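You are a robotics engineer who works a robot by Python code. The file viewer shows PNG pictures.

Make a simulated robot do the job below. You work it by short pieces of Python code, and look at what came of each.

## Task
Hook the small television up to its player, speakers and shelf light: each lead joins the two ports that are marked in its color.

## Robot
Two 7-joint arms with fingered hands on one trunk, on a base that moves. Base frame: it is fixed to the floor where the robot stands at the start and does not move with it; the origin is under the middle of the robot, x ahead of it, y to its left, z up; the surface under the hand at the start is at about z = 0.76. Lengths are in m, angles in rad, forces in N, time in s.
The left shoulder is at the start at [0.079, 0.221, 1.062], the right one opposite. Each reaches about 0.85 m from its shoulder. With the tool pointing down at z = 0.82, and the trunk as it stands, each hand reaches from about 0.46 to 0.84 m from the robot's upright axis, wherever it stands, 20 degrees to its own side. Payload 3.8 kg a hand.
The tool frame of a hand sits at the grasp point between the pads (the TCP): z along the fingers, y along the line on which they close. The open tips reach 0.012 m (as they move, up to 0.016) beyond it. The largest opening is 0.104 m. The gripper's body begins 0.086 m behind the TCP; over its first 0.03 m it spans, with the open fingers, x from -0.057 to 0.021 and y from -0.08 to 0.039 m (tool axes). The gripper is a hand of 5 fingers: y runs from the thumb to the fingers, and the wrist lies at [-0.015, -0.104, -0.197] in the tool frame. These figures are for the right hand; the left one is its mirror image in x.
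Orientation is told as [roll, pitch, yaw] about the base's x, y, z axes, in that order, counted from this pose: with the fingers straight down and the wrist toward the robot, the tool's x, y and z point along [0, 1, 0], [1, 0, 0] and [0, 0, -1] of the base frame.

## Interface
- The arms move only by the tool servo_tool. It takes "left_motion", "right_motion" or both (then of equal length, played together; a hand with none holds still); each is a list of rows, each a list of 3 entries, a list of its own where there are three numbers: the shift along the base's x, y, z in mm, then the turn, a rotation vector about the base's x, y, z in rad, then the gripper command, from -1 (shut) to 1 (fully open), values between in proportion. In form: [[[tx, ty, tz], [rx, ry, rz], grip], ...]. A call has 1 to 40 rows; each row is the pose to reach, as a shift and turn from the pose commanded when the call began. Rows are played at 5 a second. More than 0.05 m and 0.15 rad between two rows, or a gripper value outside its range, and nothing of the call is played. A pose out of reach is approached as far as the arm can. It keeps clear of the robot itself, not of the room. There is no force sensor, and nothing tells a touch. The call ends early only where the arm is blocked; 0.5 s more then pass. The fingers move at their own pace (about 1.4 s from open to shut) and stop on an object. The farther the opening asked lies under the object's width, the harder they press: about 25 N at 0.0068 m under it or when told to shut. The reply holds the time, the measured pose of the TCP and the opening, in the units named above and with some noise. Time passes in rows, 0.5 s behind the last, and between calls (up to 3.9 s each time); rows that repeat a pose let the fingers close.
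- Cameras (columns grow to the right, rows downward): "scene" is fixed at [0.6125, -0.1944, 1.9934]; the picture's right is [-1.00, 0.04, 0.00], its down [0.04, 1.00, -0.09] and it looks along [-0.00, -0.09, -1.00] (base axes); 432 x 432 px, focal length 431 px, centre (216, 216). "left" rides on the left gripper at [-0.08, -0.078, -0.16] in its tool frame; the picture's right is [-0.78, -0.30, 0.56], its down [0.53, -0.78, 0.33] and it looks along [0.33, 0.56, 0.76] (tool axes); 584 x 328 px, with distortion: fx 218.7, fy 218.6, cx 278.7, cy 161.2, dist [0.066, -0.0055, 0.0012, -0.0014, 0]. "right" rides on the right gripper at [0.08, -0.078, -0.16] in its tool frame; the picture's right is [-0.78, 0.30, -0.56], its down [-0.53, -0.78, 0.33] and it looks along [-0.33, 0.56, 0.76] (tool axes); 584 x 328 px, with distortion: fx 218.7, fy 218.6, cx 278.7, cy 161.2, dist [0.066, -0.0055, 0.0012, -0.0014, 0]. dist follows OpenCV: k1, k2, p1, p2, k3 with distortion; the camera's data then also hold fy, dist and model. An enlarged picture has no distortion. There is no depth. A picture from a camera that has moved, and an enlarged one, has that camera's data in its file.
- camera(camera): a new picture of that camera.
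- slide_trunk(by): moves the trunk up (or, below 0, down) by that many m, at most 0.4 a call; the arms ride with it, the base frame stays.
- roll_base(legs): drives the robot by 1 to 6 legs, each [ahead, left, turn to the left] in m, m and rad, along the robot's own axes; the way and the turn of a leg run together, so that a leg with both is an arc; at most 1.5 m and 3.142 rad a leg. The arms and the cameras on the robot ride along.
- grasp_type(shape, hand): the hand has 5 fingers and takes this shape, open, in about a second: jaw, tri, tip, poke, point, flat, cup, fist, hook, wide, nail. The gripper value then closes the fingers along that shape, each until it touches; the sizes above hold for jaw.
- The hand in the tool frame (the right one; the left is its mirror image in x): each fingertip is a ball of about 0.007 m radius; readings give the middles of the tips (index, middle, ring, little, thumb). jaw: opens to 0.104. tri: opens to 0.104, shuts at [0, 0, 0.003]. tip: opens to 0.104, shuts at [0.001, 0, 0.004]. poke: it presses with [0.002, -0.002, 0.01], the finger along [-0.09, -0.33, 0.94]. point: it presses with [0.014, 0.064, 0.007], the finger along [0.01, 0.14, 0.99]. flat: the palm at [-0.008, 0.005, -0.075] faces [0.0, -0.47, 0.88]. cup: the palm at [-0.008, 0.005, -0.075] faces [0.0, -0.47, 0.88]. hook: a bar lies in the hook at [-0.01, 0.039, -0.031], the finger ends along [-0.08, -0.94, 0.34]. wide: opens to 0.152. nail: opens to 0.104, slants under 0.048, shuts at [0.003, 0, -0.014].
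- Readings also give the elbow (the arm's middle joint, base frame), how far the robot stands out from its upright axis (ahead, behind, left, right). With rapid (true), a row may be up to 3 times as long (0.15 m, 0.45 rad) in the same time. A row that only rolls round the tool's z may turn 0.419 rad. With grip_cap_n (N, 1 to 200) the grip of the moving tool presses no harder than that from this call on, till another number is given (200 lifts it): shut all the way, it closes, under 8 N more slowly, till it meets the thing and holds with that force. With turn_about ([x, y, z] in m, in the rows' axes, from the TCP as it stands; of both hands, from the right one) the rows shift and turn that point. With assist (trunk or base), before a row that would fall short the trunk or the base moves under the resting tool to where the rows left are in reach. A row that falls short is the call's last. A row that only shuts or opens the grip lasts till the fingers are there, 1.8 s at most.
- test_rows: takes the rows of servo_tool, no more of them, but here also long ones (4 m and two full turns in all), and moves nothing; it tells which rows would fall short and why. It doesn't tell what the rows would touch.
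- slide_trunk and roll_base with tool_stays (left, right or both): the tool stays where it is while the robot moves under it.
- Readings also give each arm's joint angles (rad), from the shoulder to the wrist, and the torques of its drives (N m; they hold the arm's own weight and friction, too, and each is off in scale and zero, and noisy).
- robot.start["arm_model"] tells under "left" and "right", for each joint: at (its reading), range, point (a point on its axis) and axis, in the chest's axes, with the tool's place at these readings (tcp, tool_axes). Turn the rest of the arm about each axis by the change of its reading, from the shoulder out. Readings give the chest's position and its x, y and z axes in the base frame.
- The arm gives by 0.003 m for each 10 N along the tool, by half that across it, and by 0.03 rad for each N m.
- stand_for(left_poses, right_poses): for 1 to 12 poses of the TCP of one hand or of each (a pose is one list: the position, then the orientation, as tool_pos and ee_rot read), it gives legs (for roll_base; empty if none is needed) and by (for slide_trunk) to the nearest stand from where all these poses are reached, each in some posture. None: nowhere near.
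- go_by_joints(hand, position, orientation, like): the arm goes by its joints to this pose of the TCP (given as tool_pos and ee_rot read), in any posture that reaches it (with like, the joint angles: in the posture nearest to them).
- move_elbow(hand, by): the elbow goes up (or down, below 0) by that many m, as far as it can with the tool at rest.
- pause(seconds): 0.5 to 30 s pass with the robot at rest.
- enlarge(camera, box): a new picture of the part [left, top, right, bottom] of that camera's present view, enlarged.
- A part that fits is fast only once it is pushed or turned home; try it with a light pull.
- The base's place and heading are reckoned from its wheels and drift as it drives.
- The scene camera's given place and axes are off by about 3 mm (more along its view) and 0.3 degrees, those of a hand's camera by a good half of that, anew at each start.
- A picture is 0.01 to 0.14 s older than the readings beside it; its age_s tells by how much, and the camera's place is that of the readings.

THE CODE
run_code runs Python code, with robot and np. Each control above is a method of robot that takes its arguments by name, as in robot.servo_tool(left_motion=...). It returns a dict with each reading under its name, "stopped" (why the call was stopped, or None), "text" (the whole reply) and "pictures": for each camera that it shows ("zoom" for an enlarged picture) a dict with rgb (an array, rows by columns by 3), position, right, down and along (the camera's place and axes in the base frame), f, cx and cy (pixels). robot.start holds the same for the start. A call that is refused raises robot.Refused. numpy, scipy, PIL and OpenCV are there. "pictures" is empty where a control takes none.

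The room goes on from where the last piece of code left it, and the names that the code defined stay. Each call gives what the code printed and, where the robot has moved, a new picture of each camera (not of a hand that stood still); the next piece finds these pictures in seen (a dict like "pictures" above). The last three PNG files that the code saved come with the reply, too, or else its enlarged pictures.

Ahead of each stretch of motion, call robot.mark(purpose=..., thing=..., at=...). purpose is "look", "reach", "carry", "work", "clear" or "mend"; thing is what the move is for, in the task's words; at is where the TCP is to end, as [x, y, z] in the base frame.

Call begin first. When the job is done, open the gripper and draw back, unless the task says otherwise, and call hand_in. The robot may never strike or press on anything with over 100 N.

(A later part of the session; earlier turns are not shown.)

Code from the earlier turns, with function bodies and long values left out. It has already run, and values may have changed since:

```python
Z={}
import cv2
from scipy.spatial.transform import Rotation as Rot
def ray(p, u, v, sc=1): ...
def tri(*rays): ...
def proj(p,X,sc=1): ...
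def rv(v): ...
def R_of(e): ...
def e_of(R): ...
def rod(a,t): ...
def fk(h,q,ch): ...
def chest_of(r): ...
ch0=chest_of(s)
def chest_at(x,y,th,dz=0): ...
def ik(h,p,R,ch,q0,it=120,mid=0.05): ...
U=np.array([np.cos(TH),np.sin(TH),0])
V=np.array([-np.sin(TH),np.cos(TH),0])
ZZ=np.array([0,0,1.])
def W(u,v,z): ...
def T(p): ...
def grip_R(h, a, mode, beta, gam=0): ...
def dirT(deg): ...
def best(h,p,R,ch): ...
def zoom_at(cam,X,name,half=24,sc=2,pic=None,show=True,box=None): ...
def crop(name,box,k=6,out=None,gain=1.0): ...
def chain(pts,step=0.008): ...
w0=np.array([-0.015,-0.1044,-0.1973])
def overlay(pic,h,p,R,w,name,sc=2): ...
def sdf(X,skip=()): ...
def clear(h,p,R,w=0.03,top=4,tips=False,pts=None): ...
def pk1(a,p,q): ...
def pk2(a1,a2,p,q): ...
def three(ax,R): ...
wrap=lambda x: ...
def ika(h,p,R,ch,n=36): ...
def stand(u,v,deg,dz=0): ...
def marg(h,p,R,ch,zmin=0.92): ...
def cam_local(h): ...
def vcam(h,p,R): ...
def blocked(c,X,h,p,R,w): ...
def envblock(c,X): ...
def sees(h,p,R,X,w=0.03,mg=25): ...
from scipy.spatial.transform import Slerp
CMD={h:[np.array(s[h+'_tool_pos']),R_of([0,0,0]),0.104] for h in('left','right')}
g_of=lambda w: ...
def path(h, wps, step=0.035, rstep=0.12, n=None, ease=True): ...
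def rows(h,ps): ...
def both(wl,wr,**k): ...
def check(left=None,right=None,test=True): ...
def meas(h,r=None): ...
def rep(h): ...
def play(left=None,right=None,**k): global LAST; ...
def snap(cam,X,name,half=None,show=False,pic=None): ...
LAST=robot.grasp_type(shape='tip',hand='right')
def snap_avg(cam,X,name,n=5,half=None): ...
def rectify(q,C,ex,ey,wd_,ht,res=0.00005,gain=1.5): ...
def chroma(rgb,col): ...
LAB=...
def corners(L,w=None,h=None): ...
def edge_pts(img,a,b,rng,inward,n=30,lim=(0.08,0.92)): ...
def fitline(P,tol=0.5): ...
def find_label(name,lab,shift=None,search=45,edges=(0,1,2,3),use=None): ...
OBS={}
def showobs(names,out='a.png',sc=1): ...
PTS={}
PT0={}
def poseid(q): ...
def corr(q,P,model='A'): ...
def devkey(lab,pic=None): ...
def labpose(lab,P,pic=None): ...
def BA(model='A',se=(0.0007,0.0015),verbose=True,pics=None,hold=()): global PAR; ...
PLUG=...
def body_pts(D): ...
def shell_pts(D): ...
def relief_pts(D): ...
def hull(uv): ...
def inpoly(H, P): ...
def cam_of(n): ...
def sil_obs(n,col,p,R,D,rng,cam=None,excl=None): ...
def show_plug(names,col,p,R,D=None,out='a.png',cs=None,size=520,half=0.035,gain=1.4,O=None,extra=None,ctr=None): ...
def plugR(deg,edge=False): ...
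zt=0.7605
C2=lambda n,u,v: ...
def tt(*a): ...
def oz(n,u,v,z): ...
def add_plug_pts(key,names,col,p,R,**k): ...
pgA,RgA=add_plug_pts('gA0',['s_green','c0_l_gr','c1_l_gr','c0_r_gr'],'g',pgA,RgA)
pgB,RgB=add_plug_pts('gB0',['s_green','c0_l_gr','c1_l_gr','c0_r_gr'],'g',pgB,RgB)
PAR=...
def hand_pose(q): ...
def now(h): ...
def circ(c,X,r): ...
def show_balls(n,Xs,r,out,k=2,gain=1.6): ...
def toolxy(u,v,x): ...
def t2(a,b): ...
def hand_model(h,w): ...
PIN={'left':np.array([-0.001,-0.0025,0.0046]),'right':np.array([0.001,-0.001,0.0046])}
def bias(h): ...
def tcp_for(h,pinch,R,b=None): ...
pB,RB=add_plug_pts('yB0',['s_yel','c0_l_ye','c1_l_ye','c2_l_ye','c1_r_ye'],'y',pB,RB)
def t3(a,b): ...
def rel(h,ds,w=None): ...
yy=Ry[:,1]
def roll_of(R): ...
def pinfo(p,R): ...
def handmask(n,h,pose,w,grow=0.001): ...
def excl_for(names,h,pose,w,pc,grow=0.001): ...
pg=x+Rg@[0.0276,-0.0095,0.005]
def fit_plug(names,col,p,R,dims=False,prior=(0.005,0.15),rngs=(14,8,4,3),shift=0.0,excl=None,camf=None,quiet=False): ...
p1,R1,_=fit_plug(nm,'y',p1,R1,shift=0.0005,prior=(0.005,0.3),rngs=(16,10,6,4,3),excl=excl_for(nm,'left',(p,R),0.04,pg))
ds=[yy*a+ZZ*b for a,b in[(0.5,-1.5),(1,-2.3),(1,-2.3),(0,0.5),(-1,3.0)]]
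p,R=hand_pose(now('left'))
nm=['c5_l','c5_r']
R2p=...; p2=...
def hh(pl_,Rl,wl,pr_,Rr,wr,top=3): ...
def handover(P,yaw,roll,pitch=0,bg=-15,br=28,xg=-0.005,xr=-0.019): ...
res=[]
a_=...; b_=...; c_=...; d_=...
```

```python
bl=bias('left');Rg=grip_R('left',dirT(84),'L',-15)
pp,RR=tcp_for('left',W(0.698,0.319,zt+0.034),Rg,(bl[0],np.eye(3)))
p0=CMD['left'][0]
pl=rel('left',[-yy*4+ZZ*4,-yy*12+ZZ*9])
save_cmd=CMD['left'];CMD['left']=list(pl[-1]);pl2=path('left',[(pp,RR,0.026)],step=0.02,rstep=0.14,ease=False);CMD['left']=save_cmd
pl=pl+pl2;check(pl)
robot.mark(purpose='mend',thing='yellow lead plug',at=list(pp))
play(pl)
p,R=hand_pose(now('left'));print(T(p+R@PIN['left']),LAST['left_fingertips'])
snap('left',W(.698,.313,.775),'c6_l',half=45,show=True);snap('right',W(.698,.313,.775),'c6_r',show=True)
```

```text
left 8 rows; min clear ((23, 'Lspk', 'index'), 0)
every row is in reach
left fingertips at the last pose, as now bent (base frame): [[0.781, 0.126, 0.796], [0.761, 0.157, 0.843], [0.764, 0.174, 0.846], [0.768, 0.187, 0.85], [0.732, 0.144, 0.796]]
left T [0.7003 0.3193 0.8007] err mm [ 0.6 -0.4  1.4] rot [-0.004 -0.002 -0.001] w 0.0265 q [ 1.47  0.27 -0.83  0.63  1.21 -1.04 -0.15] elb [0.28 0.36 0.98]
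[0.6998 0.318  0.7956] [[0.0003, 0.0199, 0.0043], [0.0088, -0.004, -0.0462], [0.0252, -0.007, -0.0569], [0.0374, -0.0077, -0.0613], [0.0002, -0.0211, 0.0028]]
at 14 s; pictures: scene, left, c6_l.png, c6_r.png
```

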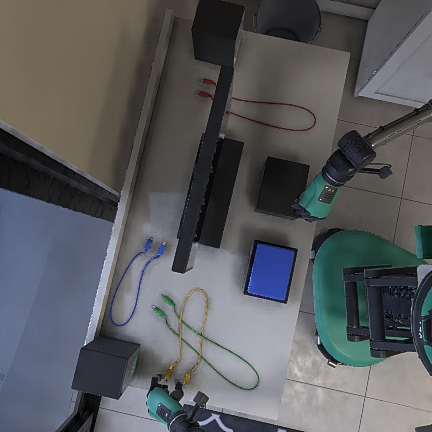

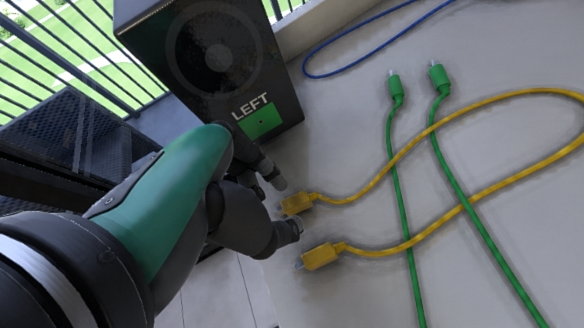

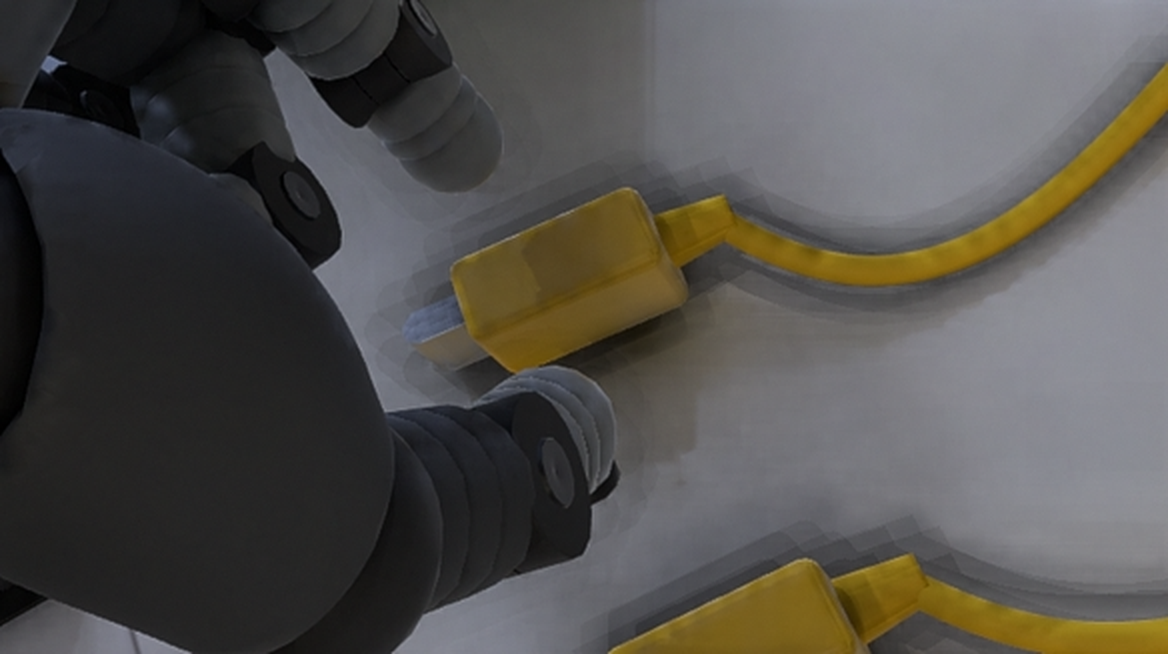

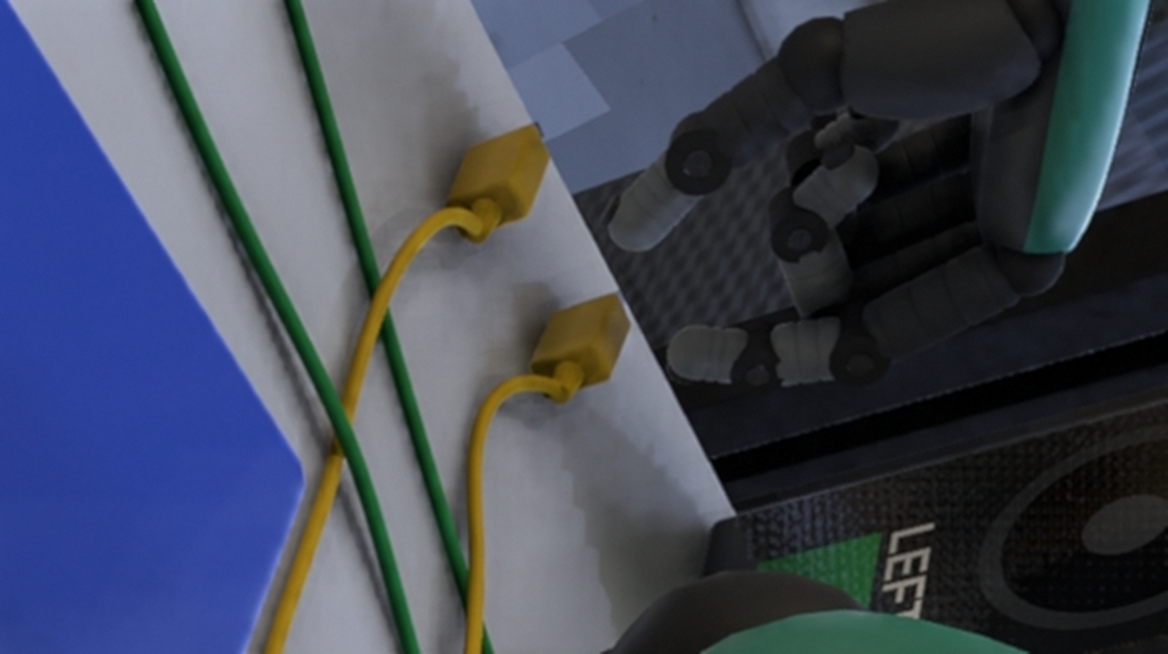

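```python
nm=['c6_l','c6_r']
p3,R3,_=fit_plug(nm,'y',W(.701,.325,.77),plugR(83,True),shift=0.0007,prior=(0.005,0.2),rngs=(16,10,6,4,3),excl=excl_for(nm,'left',(p,R),0.03,pg));print(pinfo(p3,R3))
show_plug(nm,'y',p3,R3,cs=fit_plug.cs,O=fit_plug.O)
def t4(n1,a,n2,b):x,e=tri(ray(cam_of(n1),a[0]/2,a[1]/2),ray(cam_of(n2),b[0]/2,b[1]/2));return np.round(T(x),4),np.round(R.T@(x-p),4),e
print('index',t4('c6_r',(697,352),'c6_l',(450,139)),'thumb',t4('c6_r',(640,221),'c6_l',(554,429)))
snap('left',LAB['spkL']['c'],'c6_l_spk',half=40);print(find_label('c6_l_spk','spkL'))
snap('left',W(.654,.317,.77),'c6_l_yB',half=36);add_plug_pts('yB0',['s_yel','c0_l_ye','c1_l_ye','c2_l_ye','c1_r_ye','c6_l_yB','c6_r'],'y',pB,RB,excl=excl_for(['c6_l_yB'],'left',(p,R),0.03,pB))
snap('left',W(.76,.137,.766),'c6_l_gr',half=40)
pgA,RgA=add_plug_pts('gA0',['s_green','c0_l_gr','c1_l_gr','c0_r_gr','c6_l_gr'],'g',pgA,RgA)
pgB,RgB=add_plug_pts('gB0',['s_green','c0_l_gr','c1_l_gr','c0_r_gr','c6_l_gr'],'g',pgB,RgB)
BA(se=(0.0004,0.0008),verbose=2);print({k:np.round(T(PT0[k]+PAR[('p',k)]),4) for k in PT0})
p,R=hand_pose(now('left'))
p3,R3,_=fit_plug(nm,'y',p3,R3,shift=0.0005,prior=(0.005,0.2),rngs=(6,4,3),excl=excl_for(nm,'left',(p,R),0.03,pg));print(pinfo(p3,R3))
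print('index',t4('c6_r',(697,352),'c6_l',(450,139)),'thumb',t4('c6_r',(640,221),'c6_l',(554,429)))
```

```text
fit {'c6_l': (72, 0.18), 'c6_r': (71, 0.2)} shifts [-0.24 -0.44 -0.45 -0.16] sd mm [0.68 0.66 0.55] deg [0.5 0.4 0.6]
front [0.7066 0.3278 0.77  ] yaw 83.0 pitch 0.0 roll 90.9
index (array([0.7192, 0.3168, 0.7963]), array([-0.0004,  0.017 ,  0.0037]), [0.4, 0.4]) thumb (array([0.6793, 0.3211, 0.7967]), array([-0.0004, -0.0232,  0.0032]), [0.5, 0.5])
{0: 30, 1: 30, 2: 30, 3: 30}
fit {'s_yel': (78, 0.19), 'c0_l_ye': (77, 0.1), 'c1_l_ye': (79, 0.08), 'c2_l_ye': (74, 0.17), 'c1_r_ye': (72, 0.18), 'c6_l_yB': (78, 0.18), 'c6_r': (72, 0.2)} shifts [ 0.27 -0.13  0.62  0.39  0.64  0.44  1.06 -0.11 -1.59  0.28  0.47  0.3  -1.83 -0.13] sd mm [0.92 0.8  0.9 ] deg [0.2 0.1 0.4]
fit {'s_green': (77, 0.14), 'c0_l_gr': (77, 0.08), 'c1_l_gr': (75, 0.1), 'c0_r_gr': (72, 0.09), 'c6_l_gr': (75, 0.08)} shifts [-1.7   0.33 -0.95 -0.2  -1.81  1.31  0.9   0.33 -2.45  0.92] sd mm [1.42 1.2  1.28] deg [3.7 0.4 0.2]
fit {'s_green': (77, 0.11), 'c0_l_gr': (77, 0.14), 'c1_l_gr': (75, 0.1), 'c0_r_gr': (73, 0.12), 'c6_l_gr': (74, 0.16)} shifts [-1.38  0.07 -0.74 -0.07 -1.93  1.62  1.03  0.76 -2.62  1.17] sd mm [1.38 1.13 1.2 ] deg [3.5 0.3 0.2]
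model A cost 18.0 n 158
('g',) [-11.44   0.21   2.33   0.07] +- [1.3 0.1 0.1 0.1]
('m', 'left') [-0.91  1.4  -3.37  0.12 -0.08  1.3 ] +- [0.8 0.8 0.8 1.3 1.4 1.4]
('e', ('left', (np.float64(0.511), np.float64(-0.036), np.float64(1.284)), 0)) [-0.02  0.41  0.49  0.77 -0.44  0.15] +- [0.3 0.4 0.4 0.7 0.7 0.7]
('m', 'scene') [-1.42 -0.12 -1.46  0.47 -2.82 -0.47] +- [2.5 2.4 1.5 1.8 2.  2.1]
('e', ('left', (np.float64(0.645), np.float64(0.078), np.float64(0.996)), 0)) [ 0.24 -0.46 -0.43 -0.39  0.22 -0.16] +- [0.3 0.3 0.3 0.7 0.7 0.6]
('m', 'right') [-0.45  0.47  1.64  1.04  0.45 -1.69] +- [0.8 0.8 0.9 1.4 1.  1.4]
('e', ('right', (np.float64(0.356), np.float64(-0.361), np.float64(1.379)), 0)) [ 0.02  0.17  0.09  0.35 -0.09  0.4 ] +- [0.4 0.4 0.4 0.8 0.7 0.7]
('e', ('right', (np.float64(0.249), np.float64(-0.35), np.float64(1.055)), 0)) [ 0.16 -0.02 -0.14 -0.1  -0.26 -0.06] +- [0.4 0.4 0.4 0.7 0.7 0.6]
('e', ('left', (np.float64(0.641), np.float64(0.01), np.float64(0.901)), 0)) [-0.53 -0.11  0.21 -0.2   0.04  0.1 ] +- [0.3 0.3 0.4 0.8 0.8 0.7]
('e', ('left', (np.float64(0.674), np.float64(0.129), np.float64(0.975)), 0)) [-0.02  0.04 -0.26  0.06  0.27 -0.23] +- [0.3 0.3 0.3 0.7 0.7 0.7]
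('e', ('right', (np.float64(0.25), np.float64(-0.35), np.float64(1.055)), 0)) [ 0.07 -0.04  0.04  0.03 -0.15 -0.22] +- [0.4 0.4 0.4 0.7 0.7 0.7]
spkL [0.8004 0.3046 0.7979] -0.49
tvg [ 0.6389 -0.096   0.7974] -1.43
tvy [ 0.6372 -0.166   0.7974] -1.43
tvb [ 0.6354 -0.2361  0.7974] -1.43
tvr [ 0.6337 -0.3061  0.7974] -1.43
pl [ 0.4445 -0.2503  0.7971] -0.67
li [ 0.4332 -0.0193  0.7974] -0.52
{}
{'gA0': array([0.7685, 0.1559, 0.7664]), 'gB0': array([0.7506, 0.1202, 0.7663]), 'yA0': array([0.6928, 0.3151, 0.7701]), 'yB0': array([0.6529, 0.3172, 0.7702]), 'rA0': array([ 0.7738, -0.5245,  0.7679])}
fit {'c6_l': (71, 0.17), 'c6_r': (71, 0.18)} shifts [-0.02 -0.07 -0.1  -0.02] sd mm [0.51 0.53 0.42] deg [0.5 0.4 0.6]
front [0.7068 0.328  0.7701] yaw 83.0 pitch 0.0 roll 90.8
index (array([0.7191, 0.3169, 0.7967]), array([-0.0004,  0.0169,  0.003 ]), [0.0, 0.0]) thumb (array([0.6792, 0.3211, 0.7971]), array([-0.0006, -0.0232,  0.0025]), [0.2, 0.2])
at 14 s; pictures: a.png
```

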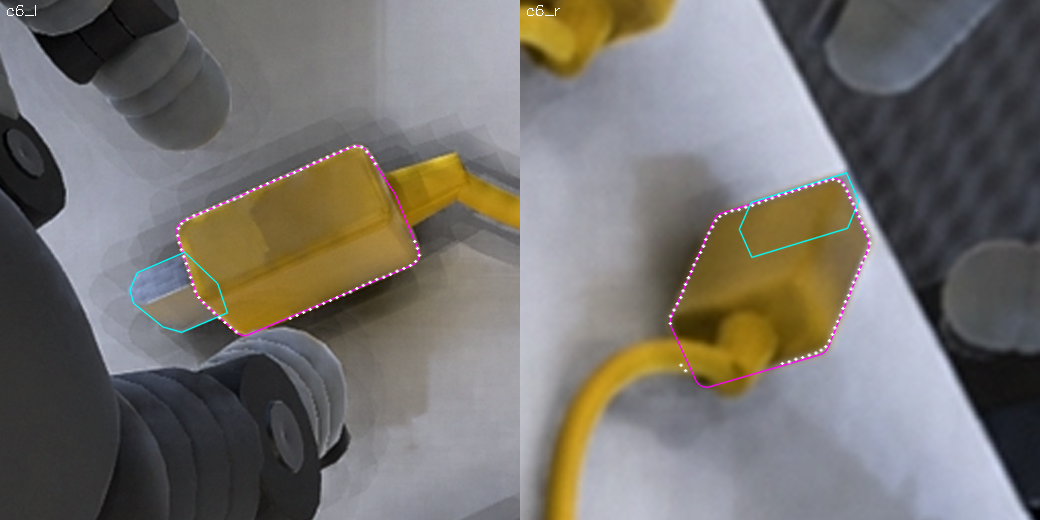

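```python
PIN['left']=np.array([-0.0005,-0.003,0.003])
tgt=p3-R3[:,0]*0.0055;tgt[2]=0.772
d=(tgt-(p+R@PIN['left']))*1000;print(T(d))
dh=d*[1,1,0];ps=rel('left',[dh*0.7+ZZ*d[2]*0.3,dh+ZZ*d[2]*0.7,d,d,d],w=[.026,.026,.026,.026,0]);check(ps)
robot.mark(purpose='reach',thing='yellow lead plug',at=list(ps[-1][0]))
play(ps)
p,R=hand_pose(now('left'));print(T(p+R@PIN['left']),LAST['left_fingertips'])
snap('left',tgt,'c7_l',half=45);snap('right',tgt,'c7_r');nm=['c7_l','c7_r']
p4,R4,_=fit_plug(nm,'y',p3,R3,shift=0.0005,prior=(0.005,0.2),rngs=(16,10,6,4,3),excl=excl_for(nm,'left',(p,R),0.016,p3-R3[:,0]*.014));print(pinfo(p4,R4))
show_plug(nm,'y',p4,R4,cs=fit_plug.cs,O=fit_plug.O)
```

```text
[  6.7952   3.6417 -24.6907]
left 5 rows; min clear ((14, 'table', 'index'), 2)
every row is in reach
left fingertips at the last pose, as now bent (base frame): [[0.783, 0.13, 0.771], [0.768, 0.159, 0.818], [0.772, 0.176, 0.823], [0.775, 0.189, 0.825], [0.745, 0.144, 0.772]]
left T [0.7064 0.3224 0.7747] err mm [-0.1 -1.   0.1] rot [-0.001 -0.002 -0.001] w 0.0061 q [ 1.5   0.19 -0.8   0.43  1.23 -0.98 -0.28] elb [0.29 0.34 0.99]
[0.7051 0.3225 0.7708] [[-0.0013, 0.0108, 0.0043], [0.0089, -0.0043, -0.0517], [0.0251, -0.0073, -0.0605], [0.0362, -0.0078, -0.067], [-0.0001, -0.0093, 0.0028]]
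fit {'c7_l': (60, 0.09), 'c7_r': (51, 0.18)} shifts [-0.06  0.02 -0.03  0.08] sd mm [0.5  0.54 0.45] deg [0.5 0.5 0.6]
front [0.708  0.3274 0.7708] yaw 79.9 pitch -0.5 roll 93.6
at 16 s; pictures: scene, left, a.png
```

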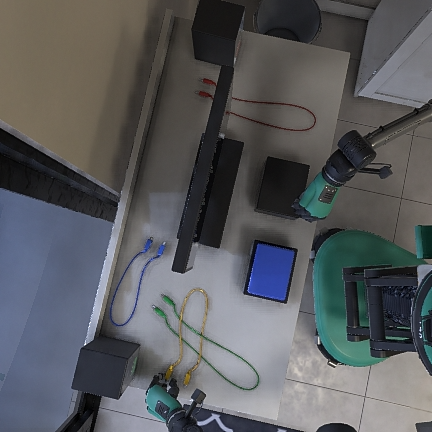

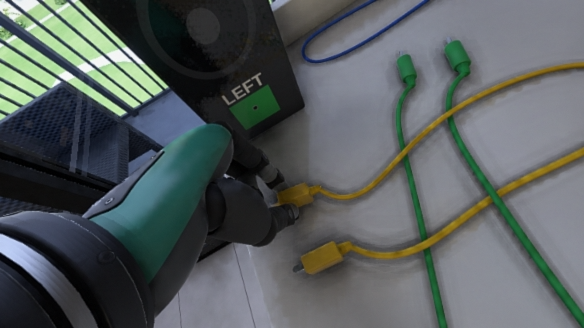

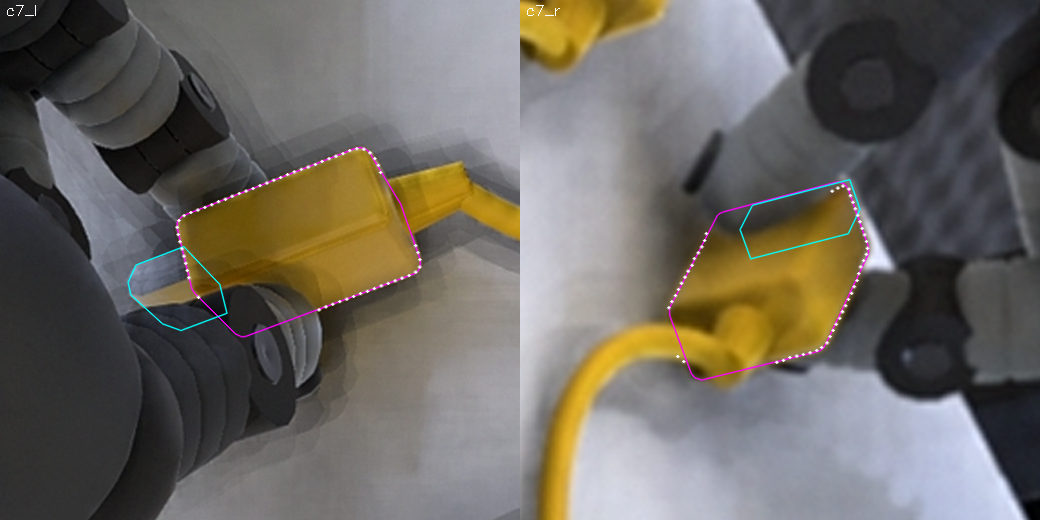

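```python
INH={'left':(R.T@(p4-p),R.T@R4)};print(INH['left'][0],INH['left'][1])
def flat_frame(Rp,updir):
    # plug frame with z on the side of updir
    return Rp if Rp[:,2]@updir>0 else Rp@np.diag([1,-1,-1])
def recv_R(h,Rf,mode,beta):
    return Rf@grip_R(h,np.array([1.,0,0]),mode,beta)
Rf_in=flat_frame(INH['left'][1],np.array([0,1.,0]))
PH=W(.56,.08,.97);a=dirT(20);Rf=rod(a,np.radians(40))@plugR(20)
RL=Rf@Rf_in.T;pL=PH-RL@INH['left'][0]
RRt=recv_R('right',Rf,'L',28);pR=PH-Rf[:,0]*0.019-RRt@PIN['right']
print(hh(pL,RL,.01,pR,RRt,.034),marg('left',pL,RL,ch0,.9),marg('right',pR,RRt,ch0,.9))
p0,R0l,_=CMD['left']
mid=Slerp([0,1],Rot.from_matrix([R0l,RL]))
wl=[(p0+ZZ*0.05-V*0.005-U*0.008,mid(0.05).as_matrix(),0),(W(.64,.22,.92),mid(0.5).as_matrix(),0),(pL,RL,0)]
wr=[(W(.48,-.10,.96),Slerp([0,1],Rot.from_matrix([CMD['right'][1],RRt]))(0.5).as_matrix(),.032),(pR-RRt[:,2]*0.04,RRt,.034)]
pl,pr=both(wl,wr,step=0.025,rstep=0.1);check(pl,pr)
```

```text
[ 0.0044 -0.0007  0.0016] [[ 0.9655 -0.2554 -0.0508]
 [ 0.0698  0.0658  0.9954]
 [-0.2509 -0.9646  0.0814]]
[(('ttip', 'ttip'), 9), (('itip', 'ttip'), 11), (('index', 'mid'), 12)] 0.525299228696984 0.6018271950395664
left 19 rows; min clear ((32, 'table', 'index'), 0)
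right 19 rows; min clear ((86, 'player', 'ttip'), 0)
hands apart 24
every row is in reach
left fingertips at the last pose, as now bent (base frame): [[0.558, -0.07, 0.98], [0.576, -0.016, 0.997], [0.592, -0.008, 0.996], [0.604, -0.004, 0.996], [0.557, -0.058, 0.964]]
right fingertips at the last pose, as now bent (base frame): [[0.526, -0.071, 1.014], [0.515, -0.124, 1.035], [0.527, -0.135, 1.044], [0.534, -0.142, 1.052], [0.529, -0.106, 0.985]]
at 16 s; pictures: scene
```

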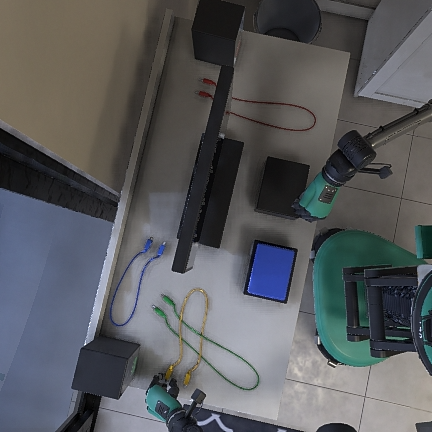

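```python
robot.mark(purpose='carry',thing='yellow lead plug',at=list(pL))
play(pl,pr)
def hands():
    return {h:hand_pose(now(h)) for h in('left','right')}
def excl2(names,H,ws,pc,grow=0.001):
    E=[excl_for(names,h,H[h],ws[h],pc,grow) for h in ws]
    return {n:(lambda x,n=n:any(e[n](x) for e in E)) for n in names}
H=hands();p,R=H['left'];pg=p+R@INH['left'][0];Rg=R@INH['left'][1]
snap('left',pg-Rg[:,0]*.012,'c8_l',half=50,show=True);snap('right',pg-Rg[:,0]*.012,'c8_r',half=50,show=True);nm=['c8_l','c8_r']
p5,R5,_=fit_plug(nm,'y',pg,Rg,shift=0.0007,prior=(0.004,0.2),rngs=(16,10,6,4,3),excl=excl2(nm,H,dict(left=.012,right=.036),pg-Rg[:,0]*.014));print(pinfo(p5,R5),pinfo(pg,Rg))
show_plug(nm,'y',p5,R5,cs=fit_plug.cs,O=fit_plug.O)
```

```text
left T [0.555  0.08   0.9744] err mm [-0.8 -0.1  2.1] rot [-0.    -0.003  0.002] w 0.0061 q [ 1.05  0.21 -0.44  1.35  1.96 -1.24 -0.92] elb [0.23 0.34 0.88]
right T [0.5318 0.045  1.0033] err mm [0.  1.7 2.1] rot [ 0.003 -0.003  0.001] w 0.0323 q [ 1.73  1.24 -1.44  1.96  2.77 -0.59 -1.61] elb [ 0.32 -0.42  1.06]
fit {'c8_l': (60, 0.12), 'c8_r': (44, 0.83)} shifts [-0.66  0.13 -0.32 -0.04] sd mm [0.55 0.62 0.59] deg [0.7 0.6 0.6]
front [0.5618 0.0775 0.9716] yaw 18.4 pitch -1.6 roll 41.6 front [0.5612 0.08   0.973 ] yaw 20.1 pitch 0.1 roll 39.9
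at 21 s; pictures: scene, right, left, c8_l.png, c8_r.png, a.png
```

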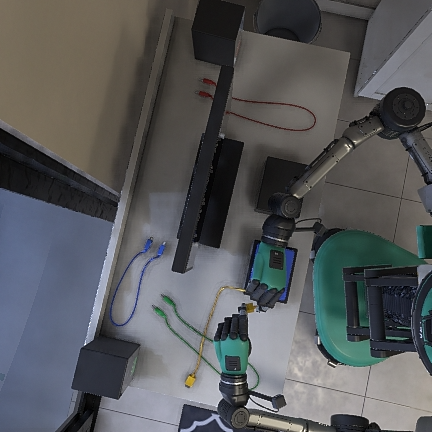

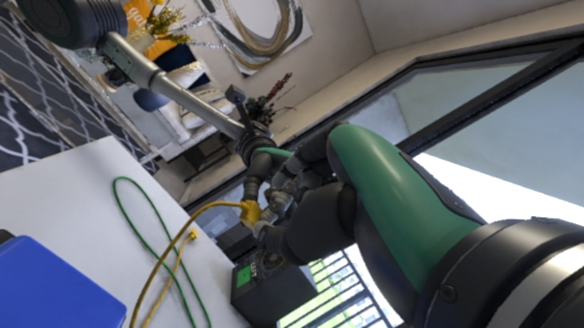

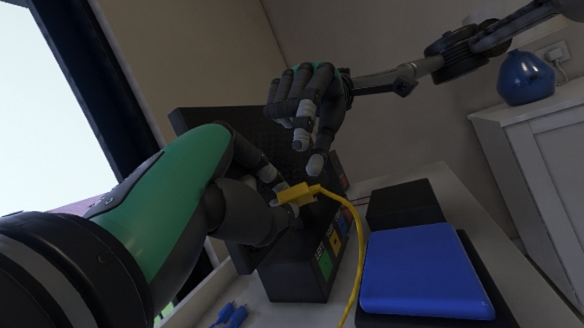

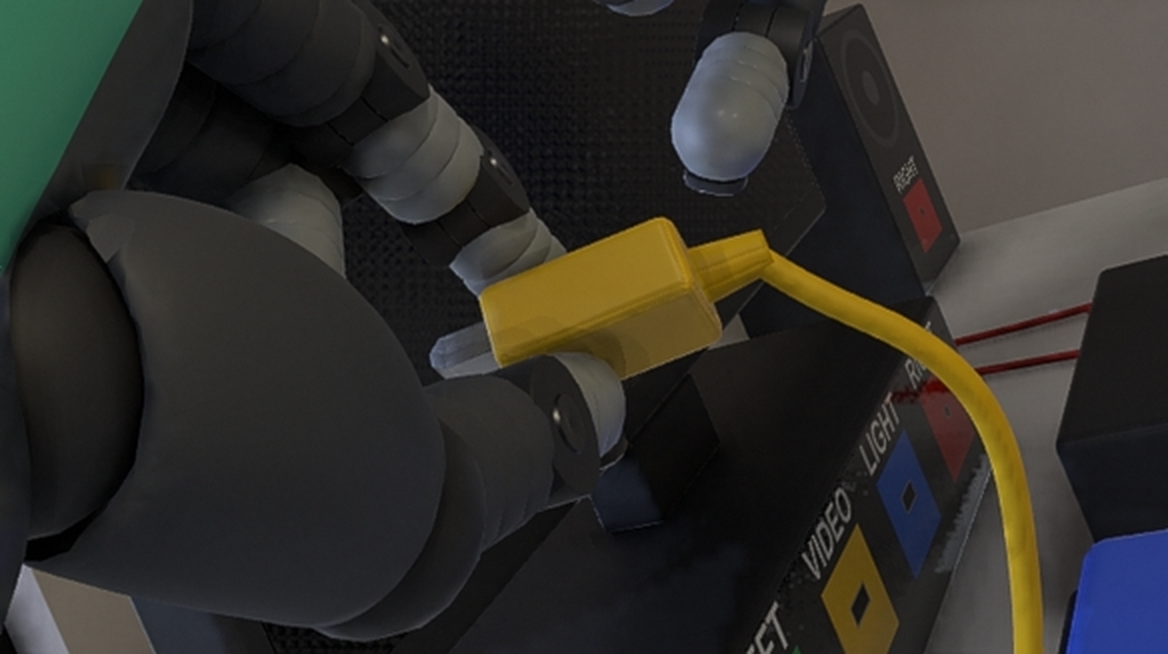

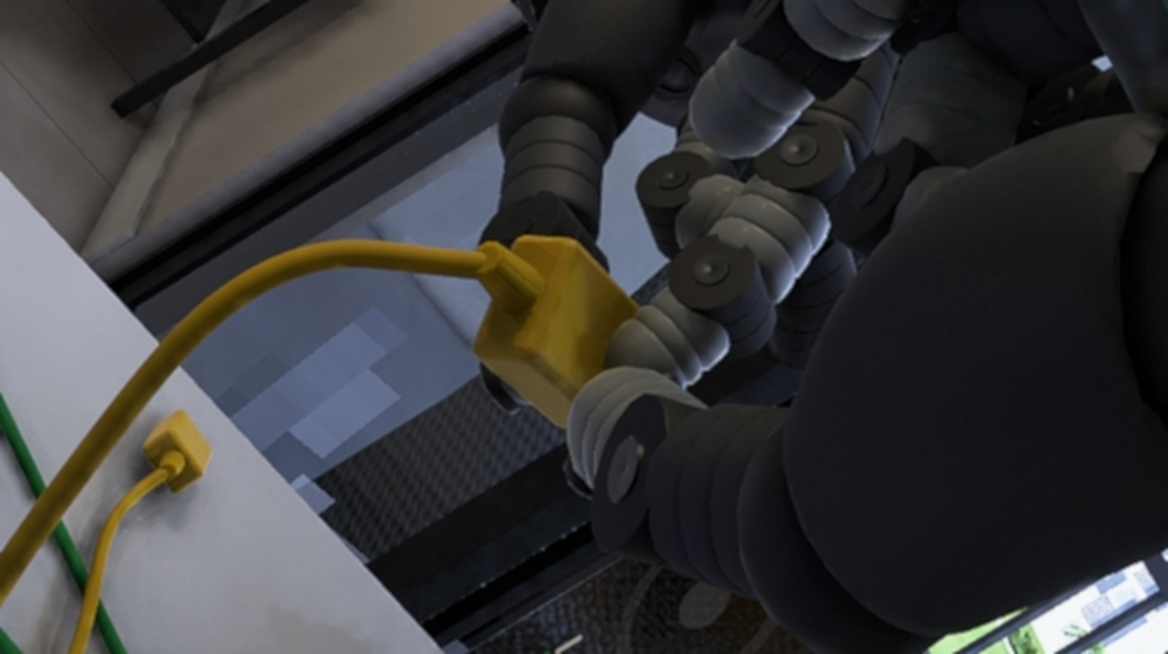

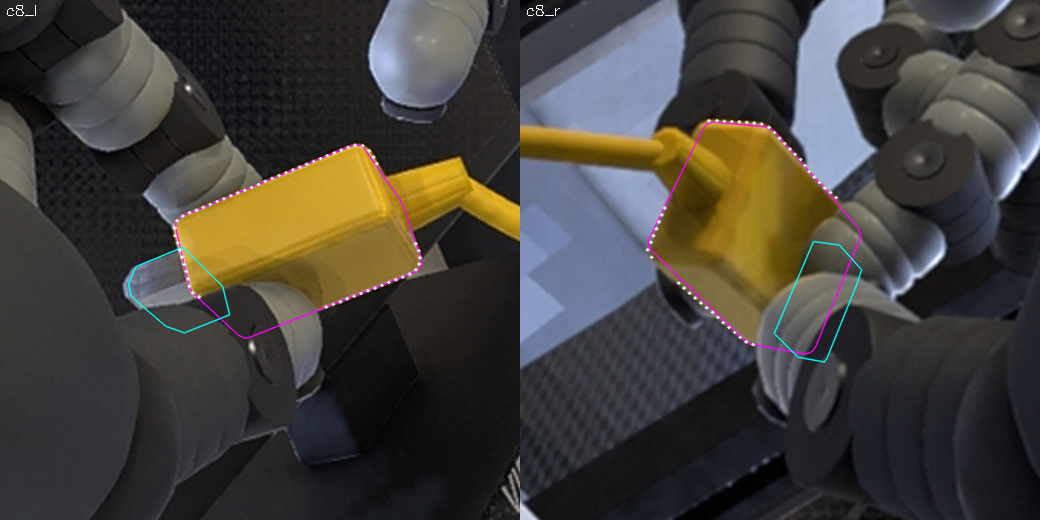

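```python
PLUG['y']['sl']=0.0097
def lab_snap(cam,lab,name,half=None,edges=(0,1,2,3),search=25,X=None):
    L=LAB[lab];pic=now(cam) if cam!='scene' else None
    if name not in Z or X is not None or True: snap(cam,L['c'] if X is None else X,name,half=half,pic=pic)
    return find_label(name,lab,edges=edges,search=search,use=cam_of(name))
LW,LH=0.0442,0.0363
print(lab_snap('left','tvg','c8_l_tvg',half=30),lab_snap('left','tvy','c8_l_tvy',half=30),find_label('c8_l_tvy','tvb',use=cam_of('c8_l_tvy'),search=20))
LAB['spkR']['c']=W(.704,-.633,.7975);print(lab_snap('left','spkR','c8_l_spkR'),lab_snap('right','spkL','c8_r_spk'))
showobs(['c8_l_tvg','c8_l_tvy','c8_l_spkR','c8_r_spk'])
pr_,Rr_=H['right'];snap('left',pr_+Rr_@[0,0,-0.005],'c8_l_rh',half=45);snap('right',pr_+Rr_@[0,0,0.003],'c8_r_tips',half=45)
tips=[pr_+Rr_@np.array(x) for x in LAST['right_fingertips']];print(LAST['right_fingertips'])
show_balls('c8_l_rh',tips,0.007,'b.png');show_balls('c8_r_tips',tips,0.007,'c.png')
```

```text
{0: 30, 1: 30, 2: 30, 3: 30} {0: 30, 1: 30, 2: 30, 3: 30} {0: 30, 1: 30, 2: 30, 3: 30}
{0: 30, 1: 30, 2: 30, 3: 30} {0: 30, 1: 30, 2: 30, 3: 30}
[[-0.0002, 0.0239, 0.0044], [-0.0095, -0.0041, -0.0472], [-0.0249, -0.0069, -0.0551], [-0.0359, -0.0076, -0.0618], [0.0005, -0.0238, 0.0034]]
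at 21 s; pictures: a.png, b.png, c.png
```

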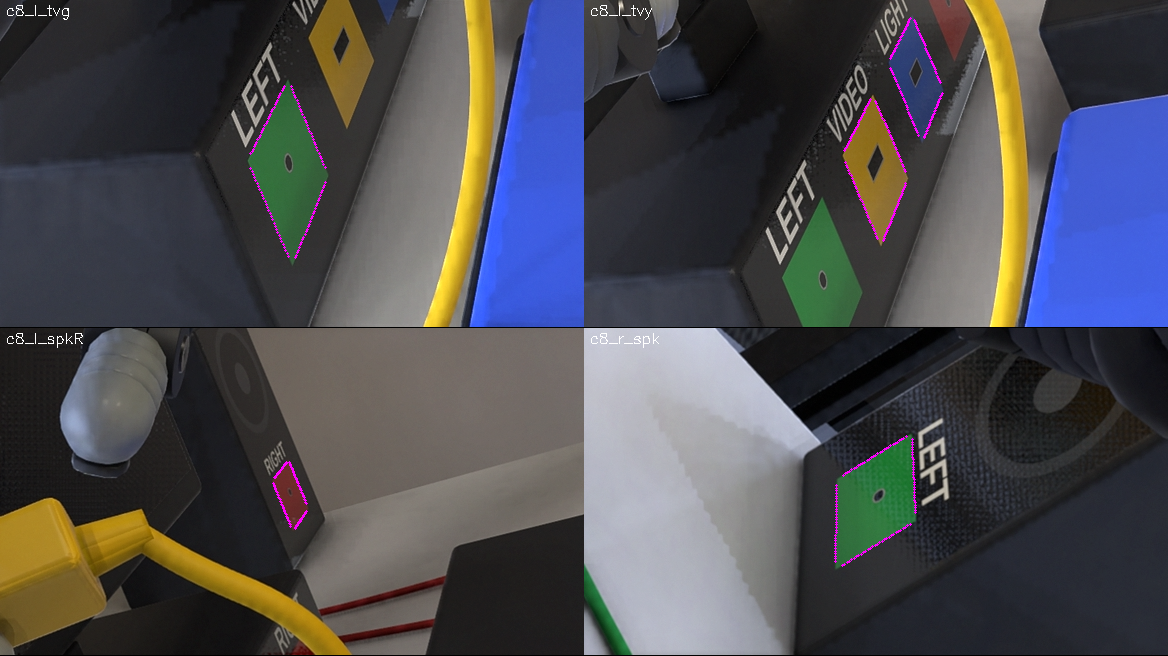

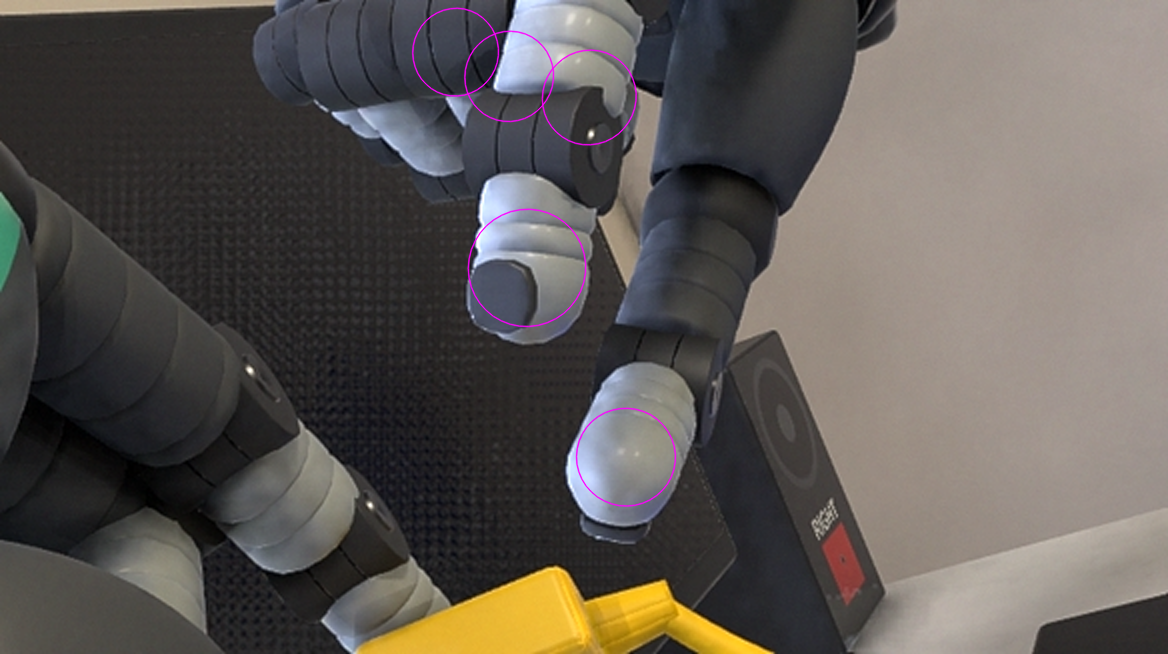

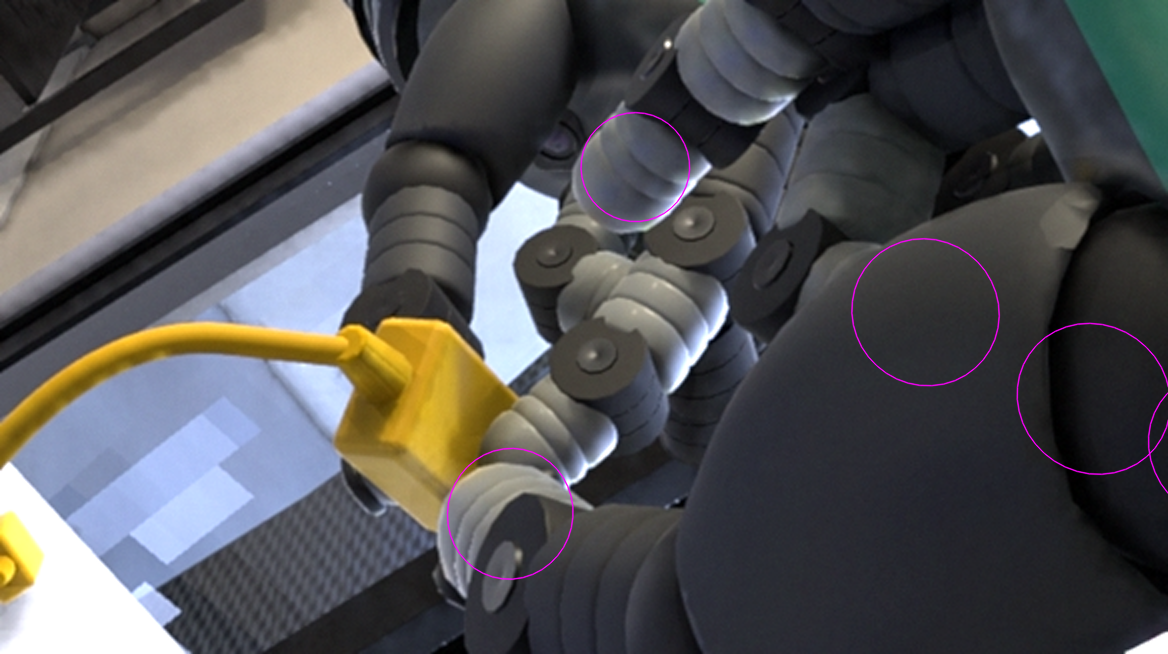

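```python
from scipy import ndimage as ndi
def find_hole(name,lab):
    q=Z[name];o=OBS[(name,lab)];c=cam_of(name);uv=proj(c,corners(LAB[lab]));ctr=proj(c,LAB[lab]['c'])[0]
    # shift from edge fit
    A=[];b=[]
    for e,P in o.items():
        d=uv[(e+1)%4]-uv[e];n=np.array([-d[1],d[0]])/np.linalg.norm(d);A.append(n);b.append(np.mean((P-uv[e])@n))
    sh=np.linalg.lstsq(np.array(A),np.array(b),rcond=None)[0];ctr=ctr+sh
    rnd=LAB[lab]['col'] in 'gr';inner=proj(c,corners(LAB[lab],0.012 if rnd else 0.024,0.014))+sh
    k=4;lo=np.maximum(np.floor(inner.min(0))-2,0).astype(int);hi=np.ceil(inner.max(0)).astype(int)+2
    img=chroma(q.get('flt',q['rgb']),LAB[lab]['col'])[lo[1]:hi[1],lo[0]:hi[0]].astype(np.float32)
    img=cv2.resize(img,None,fx=k,fy=k,interpolation=cv2.INTER_CUBIC);m=np.zeros(img.shape,np.uint8);cv2.fillConvexPoly(m,np.round((inner-lo)*k).astype(np.int32),1)
    v=img[m>0];top=np.percentile(v,75);bot=np.percentile(v,2);lb,n=ndi.label((img<(top+bot)/2)&(m>0))
    if n==0:return None
    i=1+np.argmax([(lb==j+1).sum() for j in range(n)]);B=ndi.binary_fill_holes(lb==i);y,x=ndi.center_of_mass(B)
    out=lo+(np.array([x,y])+.5)/k;key='h_'+lab+(str(devkey(lab,name)[1]) if devkey(lab,name)[1] else '')
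    PT0.setdefault(key,LAB[lab]['c'].copy());PTS[(name,key)]=out;return np.round(out-ctr,1)
BA(se=(0.0004,0.0008),verbose=0)
for (n,l) in list(OBS):
    if Z[n]['cam']!='scene':print(n,l,find_hole(n,l),end='; ')
print();BA(se=(0.0004,0.0008),verbose=2)
def holes():
    for k in PT0:
        if k[:2]=='h_' and ('p',k) in PAR:
            l=k[2:].rstrip('0123456789');print(k,np.round(T(PT0[k]+PAR[('p',k)]),4),'rel label mm',np.round(1000*T(PT0[k]+PAR[('p',k)]-LAB[l]['c']),2),sum(1 for a in PTS if a[1]==k))
holes()
H=hands();p,R=H['right']
print('index',t4('c8_l_rh',(528,284),'c8_r_tips',(629,177)),'thumb',t4('c8_l_rh',(621,473),'c8_r_tips',(503,527)))
```

```text
model A cost 22.7 n 198
c0_l_spk spkL [-2.2 -1. ]; c1_l_spk spkL [-4.2 -2.4]; c0_l_tvg tvg [ 3.4 -1.7]; c0_r_tv1 tvg [-0.6 -1.6]; c0_r_tv1 tvy [-0.2 -1.3]; c0_r_tv2 tvb [ 0.2 -0.6]; c0_r_tv2 tvr [ 0.4 -0.3]; c1_r_tvg tvg [ 4.7 -0.8]; c1_r_tvb tvb [3.9 1. ]; c1_r_pl pl [2.8 0.9]; c1_r_li li [ 4.1 -3.2]; c2_l_spk spkL [-7.4 -0. ]; c6_l_spk spkL [-2.9 -3.6]; c8_l_tvg tvg [-1.4 -5.4]; c8_l_tvy tvy [-1.3 -4.5]; c8_l_tvy tvb [-1.  -4.2]; c8_l_spkR spkR [-0.8 -2.9]; c8_r_spk spkL [ 3.9 -3.3]; 
model A cost 22.9 n 234
('g',) [-12.46   0.22   2.32   0.1 ] +- [1.1 0.1 0.1 0.1]
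('m', 'left') [-0.61  0.99 -2.05  1.19  0.06  1.2 ] +- [0.7 0.7 0.4 1.  1.1 1. ]
('e', ('left', (np.float64(0.511), np.float64(-0.036), np.float64(1.284)), 0)) [-0.1   0.49  0.36  0.91 -0.13  0.11] +- [0.3 0.4 0.4 0.7 0.6 0.6]
('m', 'scene') [-1.86 -0.04 -0.55  0.64 -3.21 -0.01] +- [2.5 2.4 1.4 1.8 2.  1.8]
('e', ('left', (np.float64(0.645), np.float64(0.078), np.float64(0.996)), 0)) [ 0.28 -0.32 -0.4  -0.25  0.21 -0.06] +- [0.3 0.3 0.3 0.7 0.7 0.6]
('m', 'right') [-0.59  0.57  2.69  0.43  0.72 -1.2 ] +- [0.7 0.7 0.6 1.2 0.9 0.9]
('e', ('right', (np.float64(0.356), np.float64(-0.361), np.float64(1.379)), 0)) [ 0.2   0.33  0.15  0.66 -0.51  0.5 ] +- [0.4 0.4 0.4 0.8 0.7 0.7]
('e', ('right', (np.float64(0.249), np.float64(-0.35), np.float64(1.055)), 0)) [ 0.17 -0.16 -0.25 -0.21 -0.17 -0.2 ] +- [0.4 0.4 0.3 0.6 0.7 0.6]
('e', ('left', (np.float64(0.641), np.float64(0.01), np.float64(0.901)), 0)) [-0.6  -0.33  0.24 -0.21  0.07 -0.04] +- [0.3 0.3 0.3 0.8 0.8 0.7]
('e', ('left', (np.float64(0.674), np.float64(0.129), np.float64(0.975)), 0)) [ 0.1   0.38 -0.26  0.35  0.21 -0.06] +- [0.3 0.3 0.3 0.7 0.7 0.7]
('e', ('left', (np.float64(0.499), np.float64(0.12), np.float64(1.016)), 0)) [-0.37 -0.17  0.05 -0.43  0.21 -0.47] +- [0.4 0.4 0.4 0.7 0.7 0.7]
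('e', ('right', (np.float64(0.394), np.float64(-0.229), np.float64(1.031)), 0)) [ 0.1  -0.07  0.11 -0.01 -0.27 -0.28] +- [0.4 0.4 0.4 0.7 0.7 0.7]
('e', ('right', (np.float64(0.25), np.float64(-0.35), np.float64(1.055)), 0)) [ 0.09 -0.09 -0.01 -0.11 -0.08 -0.34] +- [0.4 0.4 0.4 0.7 0.7 0.7]
spkL [0.8016 0.3046 0.7971] -0.53
tvg [ 0.6399 -0.0958  0.7964] -1.48
tvy [ 0.6381 -0.1659  0.7964] -1.48
tvb [ 0.6363 -0.236   0.7964] -1.48
tvr [ 0.6345 -0.3061  0.7964] -1.48
pl [ 0.4452 -0.2501  0.7962] -0.72
li [ 0.4342 -0.019   0.7965] -0.58
spkR [ 0.7077 -0.6307  0.7961] -3.52
{}
h_spkL [0.8012 0.3046 0.7991] rel label mm [-0.32  0.09  2.07] 5
h_tvg [ 0.6396 -0.0958  0.7985] rel label mm [-0.38  0.07  2.02] 4
h_tvy [ 0.6378 -0.1658  0.7983] rel label mm [-0.3   0.08  1.9 ] 2
h_tvb [ 0.6359 -0.236   0.7984] rel label mm [-0.36  0.01  1.92] 3
h_tvr [ 0.6347 -0.3061  0.7965] rel label mm [ 0.19 -0.04  0.06] 1
h_pl [ 0.4456 -0.25    0.7964] rel label mm [0.44 0.04 0.21] 1
h_li [ 0.4342 -0.018   0.7974] rel label mm [0.04 0.96 0.99] 1
h_spkR [ 0.7076 -0.6312  0.798 ] rel label mm [-0.13 -0.5   1.94] 1
index (array([0.5271, 0.0644, 1.014 ]), array([0.0004, 0.0223, 0.0043]), [0.0, 0.0]) thumb (array([0.5393, 0.0305, 0.9836]), array([ 0.0006, -0.0248,  0.0041]), [0.1, 0.1])
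at 21 s; pictures: none, as the robot has not moved
```

```python
PIN['right']=np.array([0.0005,-0.0012,0.0042])
def port(lab): L=LAB[lab];return L['c']+ZZ*0.002-dirT(L['yaw'])*0.0002,dirT(L['yaw'])
p5,R5,_=fit_plug(nm,'y',p5,R5,shift=0.0005,prior=(0.004,0.2),rngs=(6,4,3),excl=excl2(nm,H,dict(left=.012,right=.036),pg-Rg[:,0]*.014));print(pinfo(p5,R5))
Rf=flat_frame(R5,ZZ);Rt=recv_R('right',Rf,'L',28);pt=p5-Rf[:,0]*0.0185-Rt@PIN['right']
def to_cmd(h,p,R,H):
    # command that brings the calibrated hand pose to (p,R)
    pc,Rc,_=CMD[h];ph,Rh=H[h];return pc+(p-ph),(R@Rh.T)@Rc
pc,Rc=to_cmd('right',pt,Rt,H);print(T(pc-CMD['right'][0]),hh(*H['left'],.01,pt,Rt,.036))
pr=path('right',[(pc,Rc,.034)],step=0.014)
robot.mark(purpose='reach',thing='yellow lead plug',at=list(pc))
play(None,pr)
H=hands();snap('left',pg-Rg[:,0]*.012,'c9_l',half=50);snap('right',pg-Rg[:,0]*.012,'c9_r',half=50);nm=['c9_l','c9_r']
p6,R6,_=fit_plug(nm,'y',p5,R5,shift=0.0007,prior=(0.004,0.1),rngs=(16,10,6,4,3),excl=excl2(nm,H,dict(left=.012,right=.036),pg-Rg[:,0]*.014));print(pinfo(p6,R6))
show_plug(nm,'y',p6,R6,cs=fit_plug.cs,O=fit_plug.O)
Rf=flat_frame(R6,ZZ);p,R=H['right'];print('pinch in plug frame mm',1000*Rf.T@(p+R@PIN['right']-p6),'rot',np.degrees(Rot.from_matrix(Rf.T@R@recv_R('right',np.eye(3),'L',28).T).as_rotvec()))
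```

```text
fit {'c8_l': (61, 0.1), 'c8_r': (47, 0.64)} shifts [-0.61 -0.06 -0.4  -0.11] sd mm [0.4  0.51 0.5 ] deg [0.6 0.6 0.6]
front [0.5617 0.0768 0.972 ] yaw 19.3 pitch -1.4 roll 41.3
[ 0.0112  0.0233 -0.0264] [(('index', 'itip'), 10), (('index', 'index'), 11), (('ttip', 'ttip'), 12)]
right T [0.5423 0.0685 0.9753] err mm [-0.7  1.9  0.5] rot [-0.002  0.003  0.   ] w 0.0323 q [ 1.55  1.14 -1.31  1.91  2.67 -0.56 -1.56] elb [ 0.34 -0.41  1.03]
fit {'c9_l': (41, 0.13), 'c9_r': (57, 0.4)} shifts [-1.16  0.1  -0.68 -0.41] sd mm [0.53 0.49 0.53] deg [0.8 0.6 0.4]
front [0.56   0.0773 0.9721] yaw 20.8 pitch -0.6 roll 39.8
pinch in plug frame mm [-19.0986  -0.7861  -0.7203] rot [ 1.2186 -0.1645 -1.8112]
at 22 s; pictures: scene, right, a.png
```

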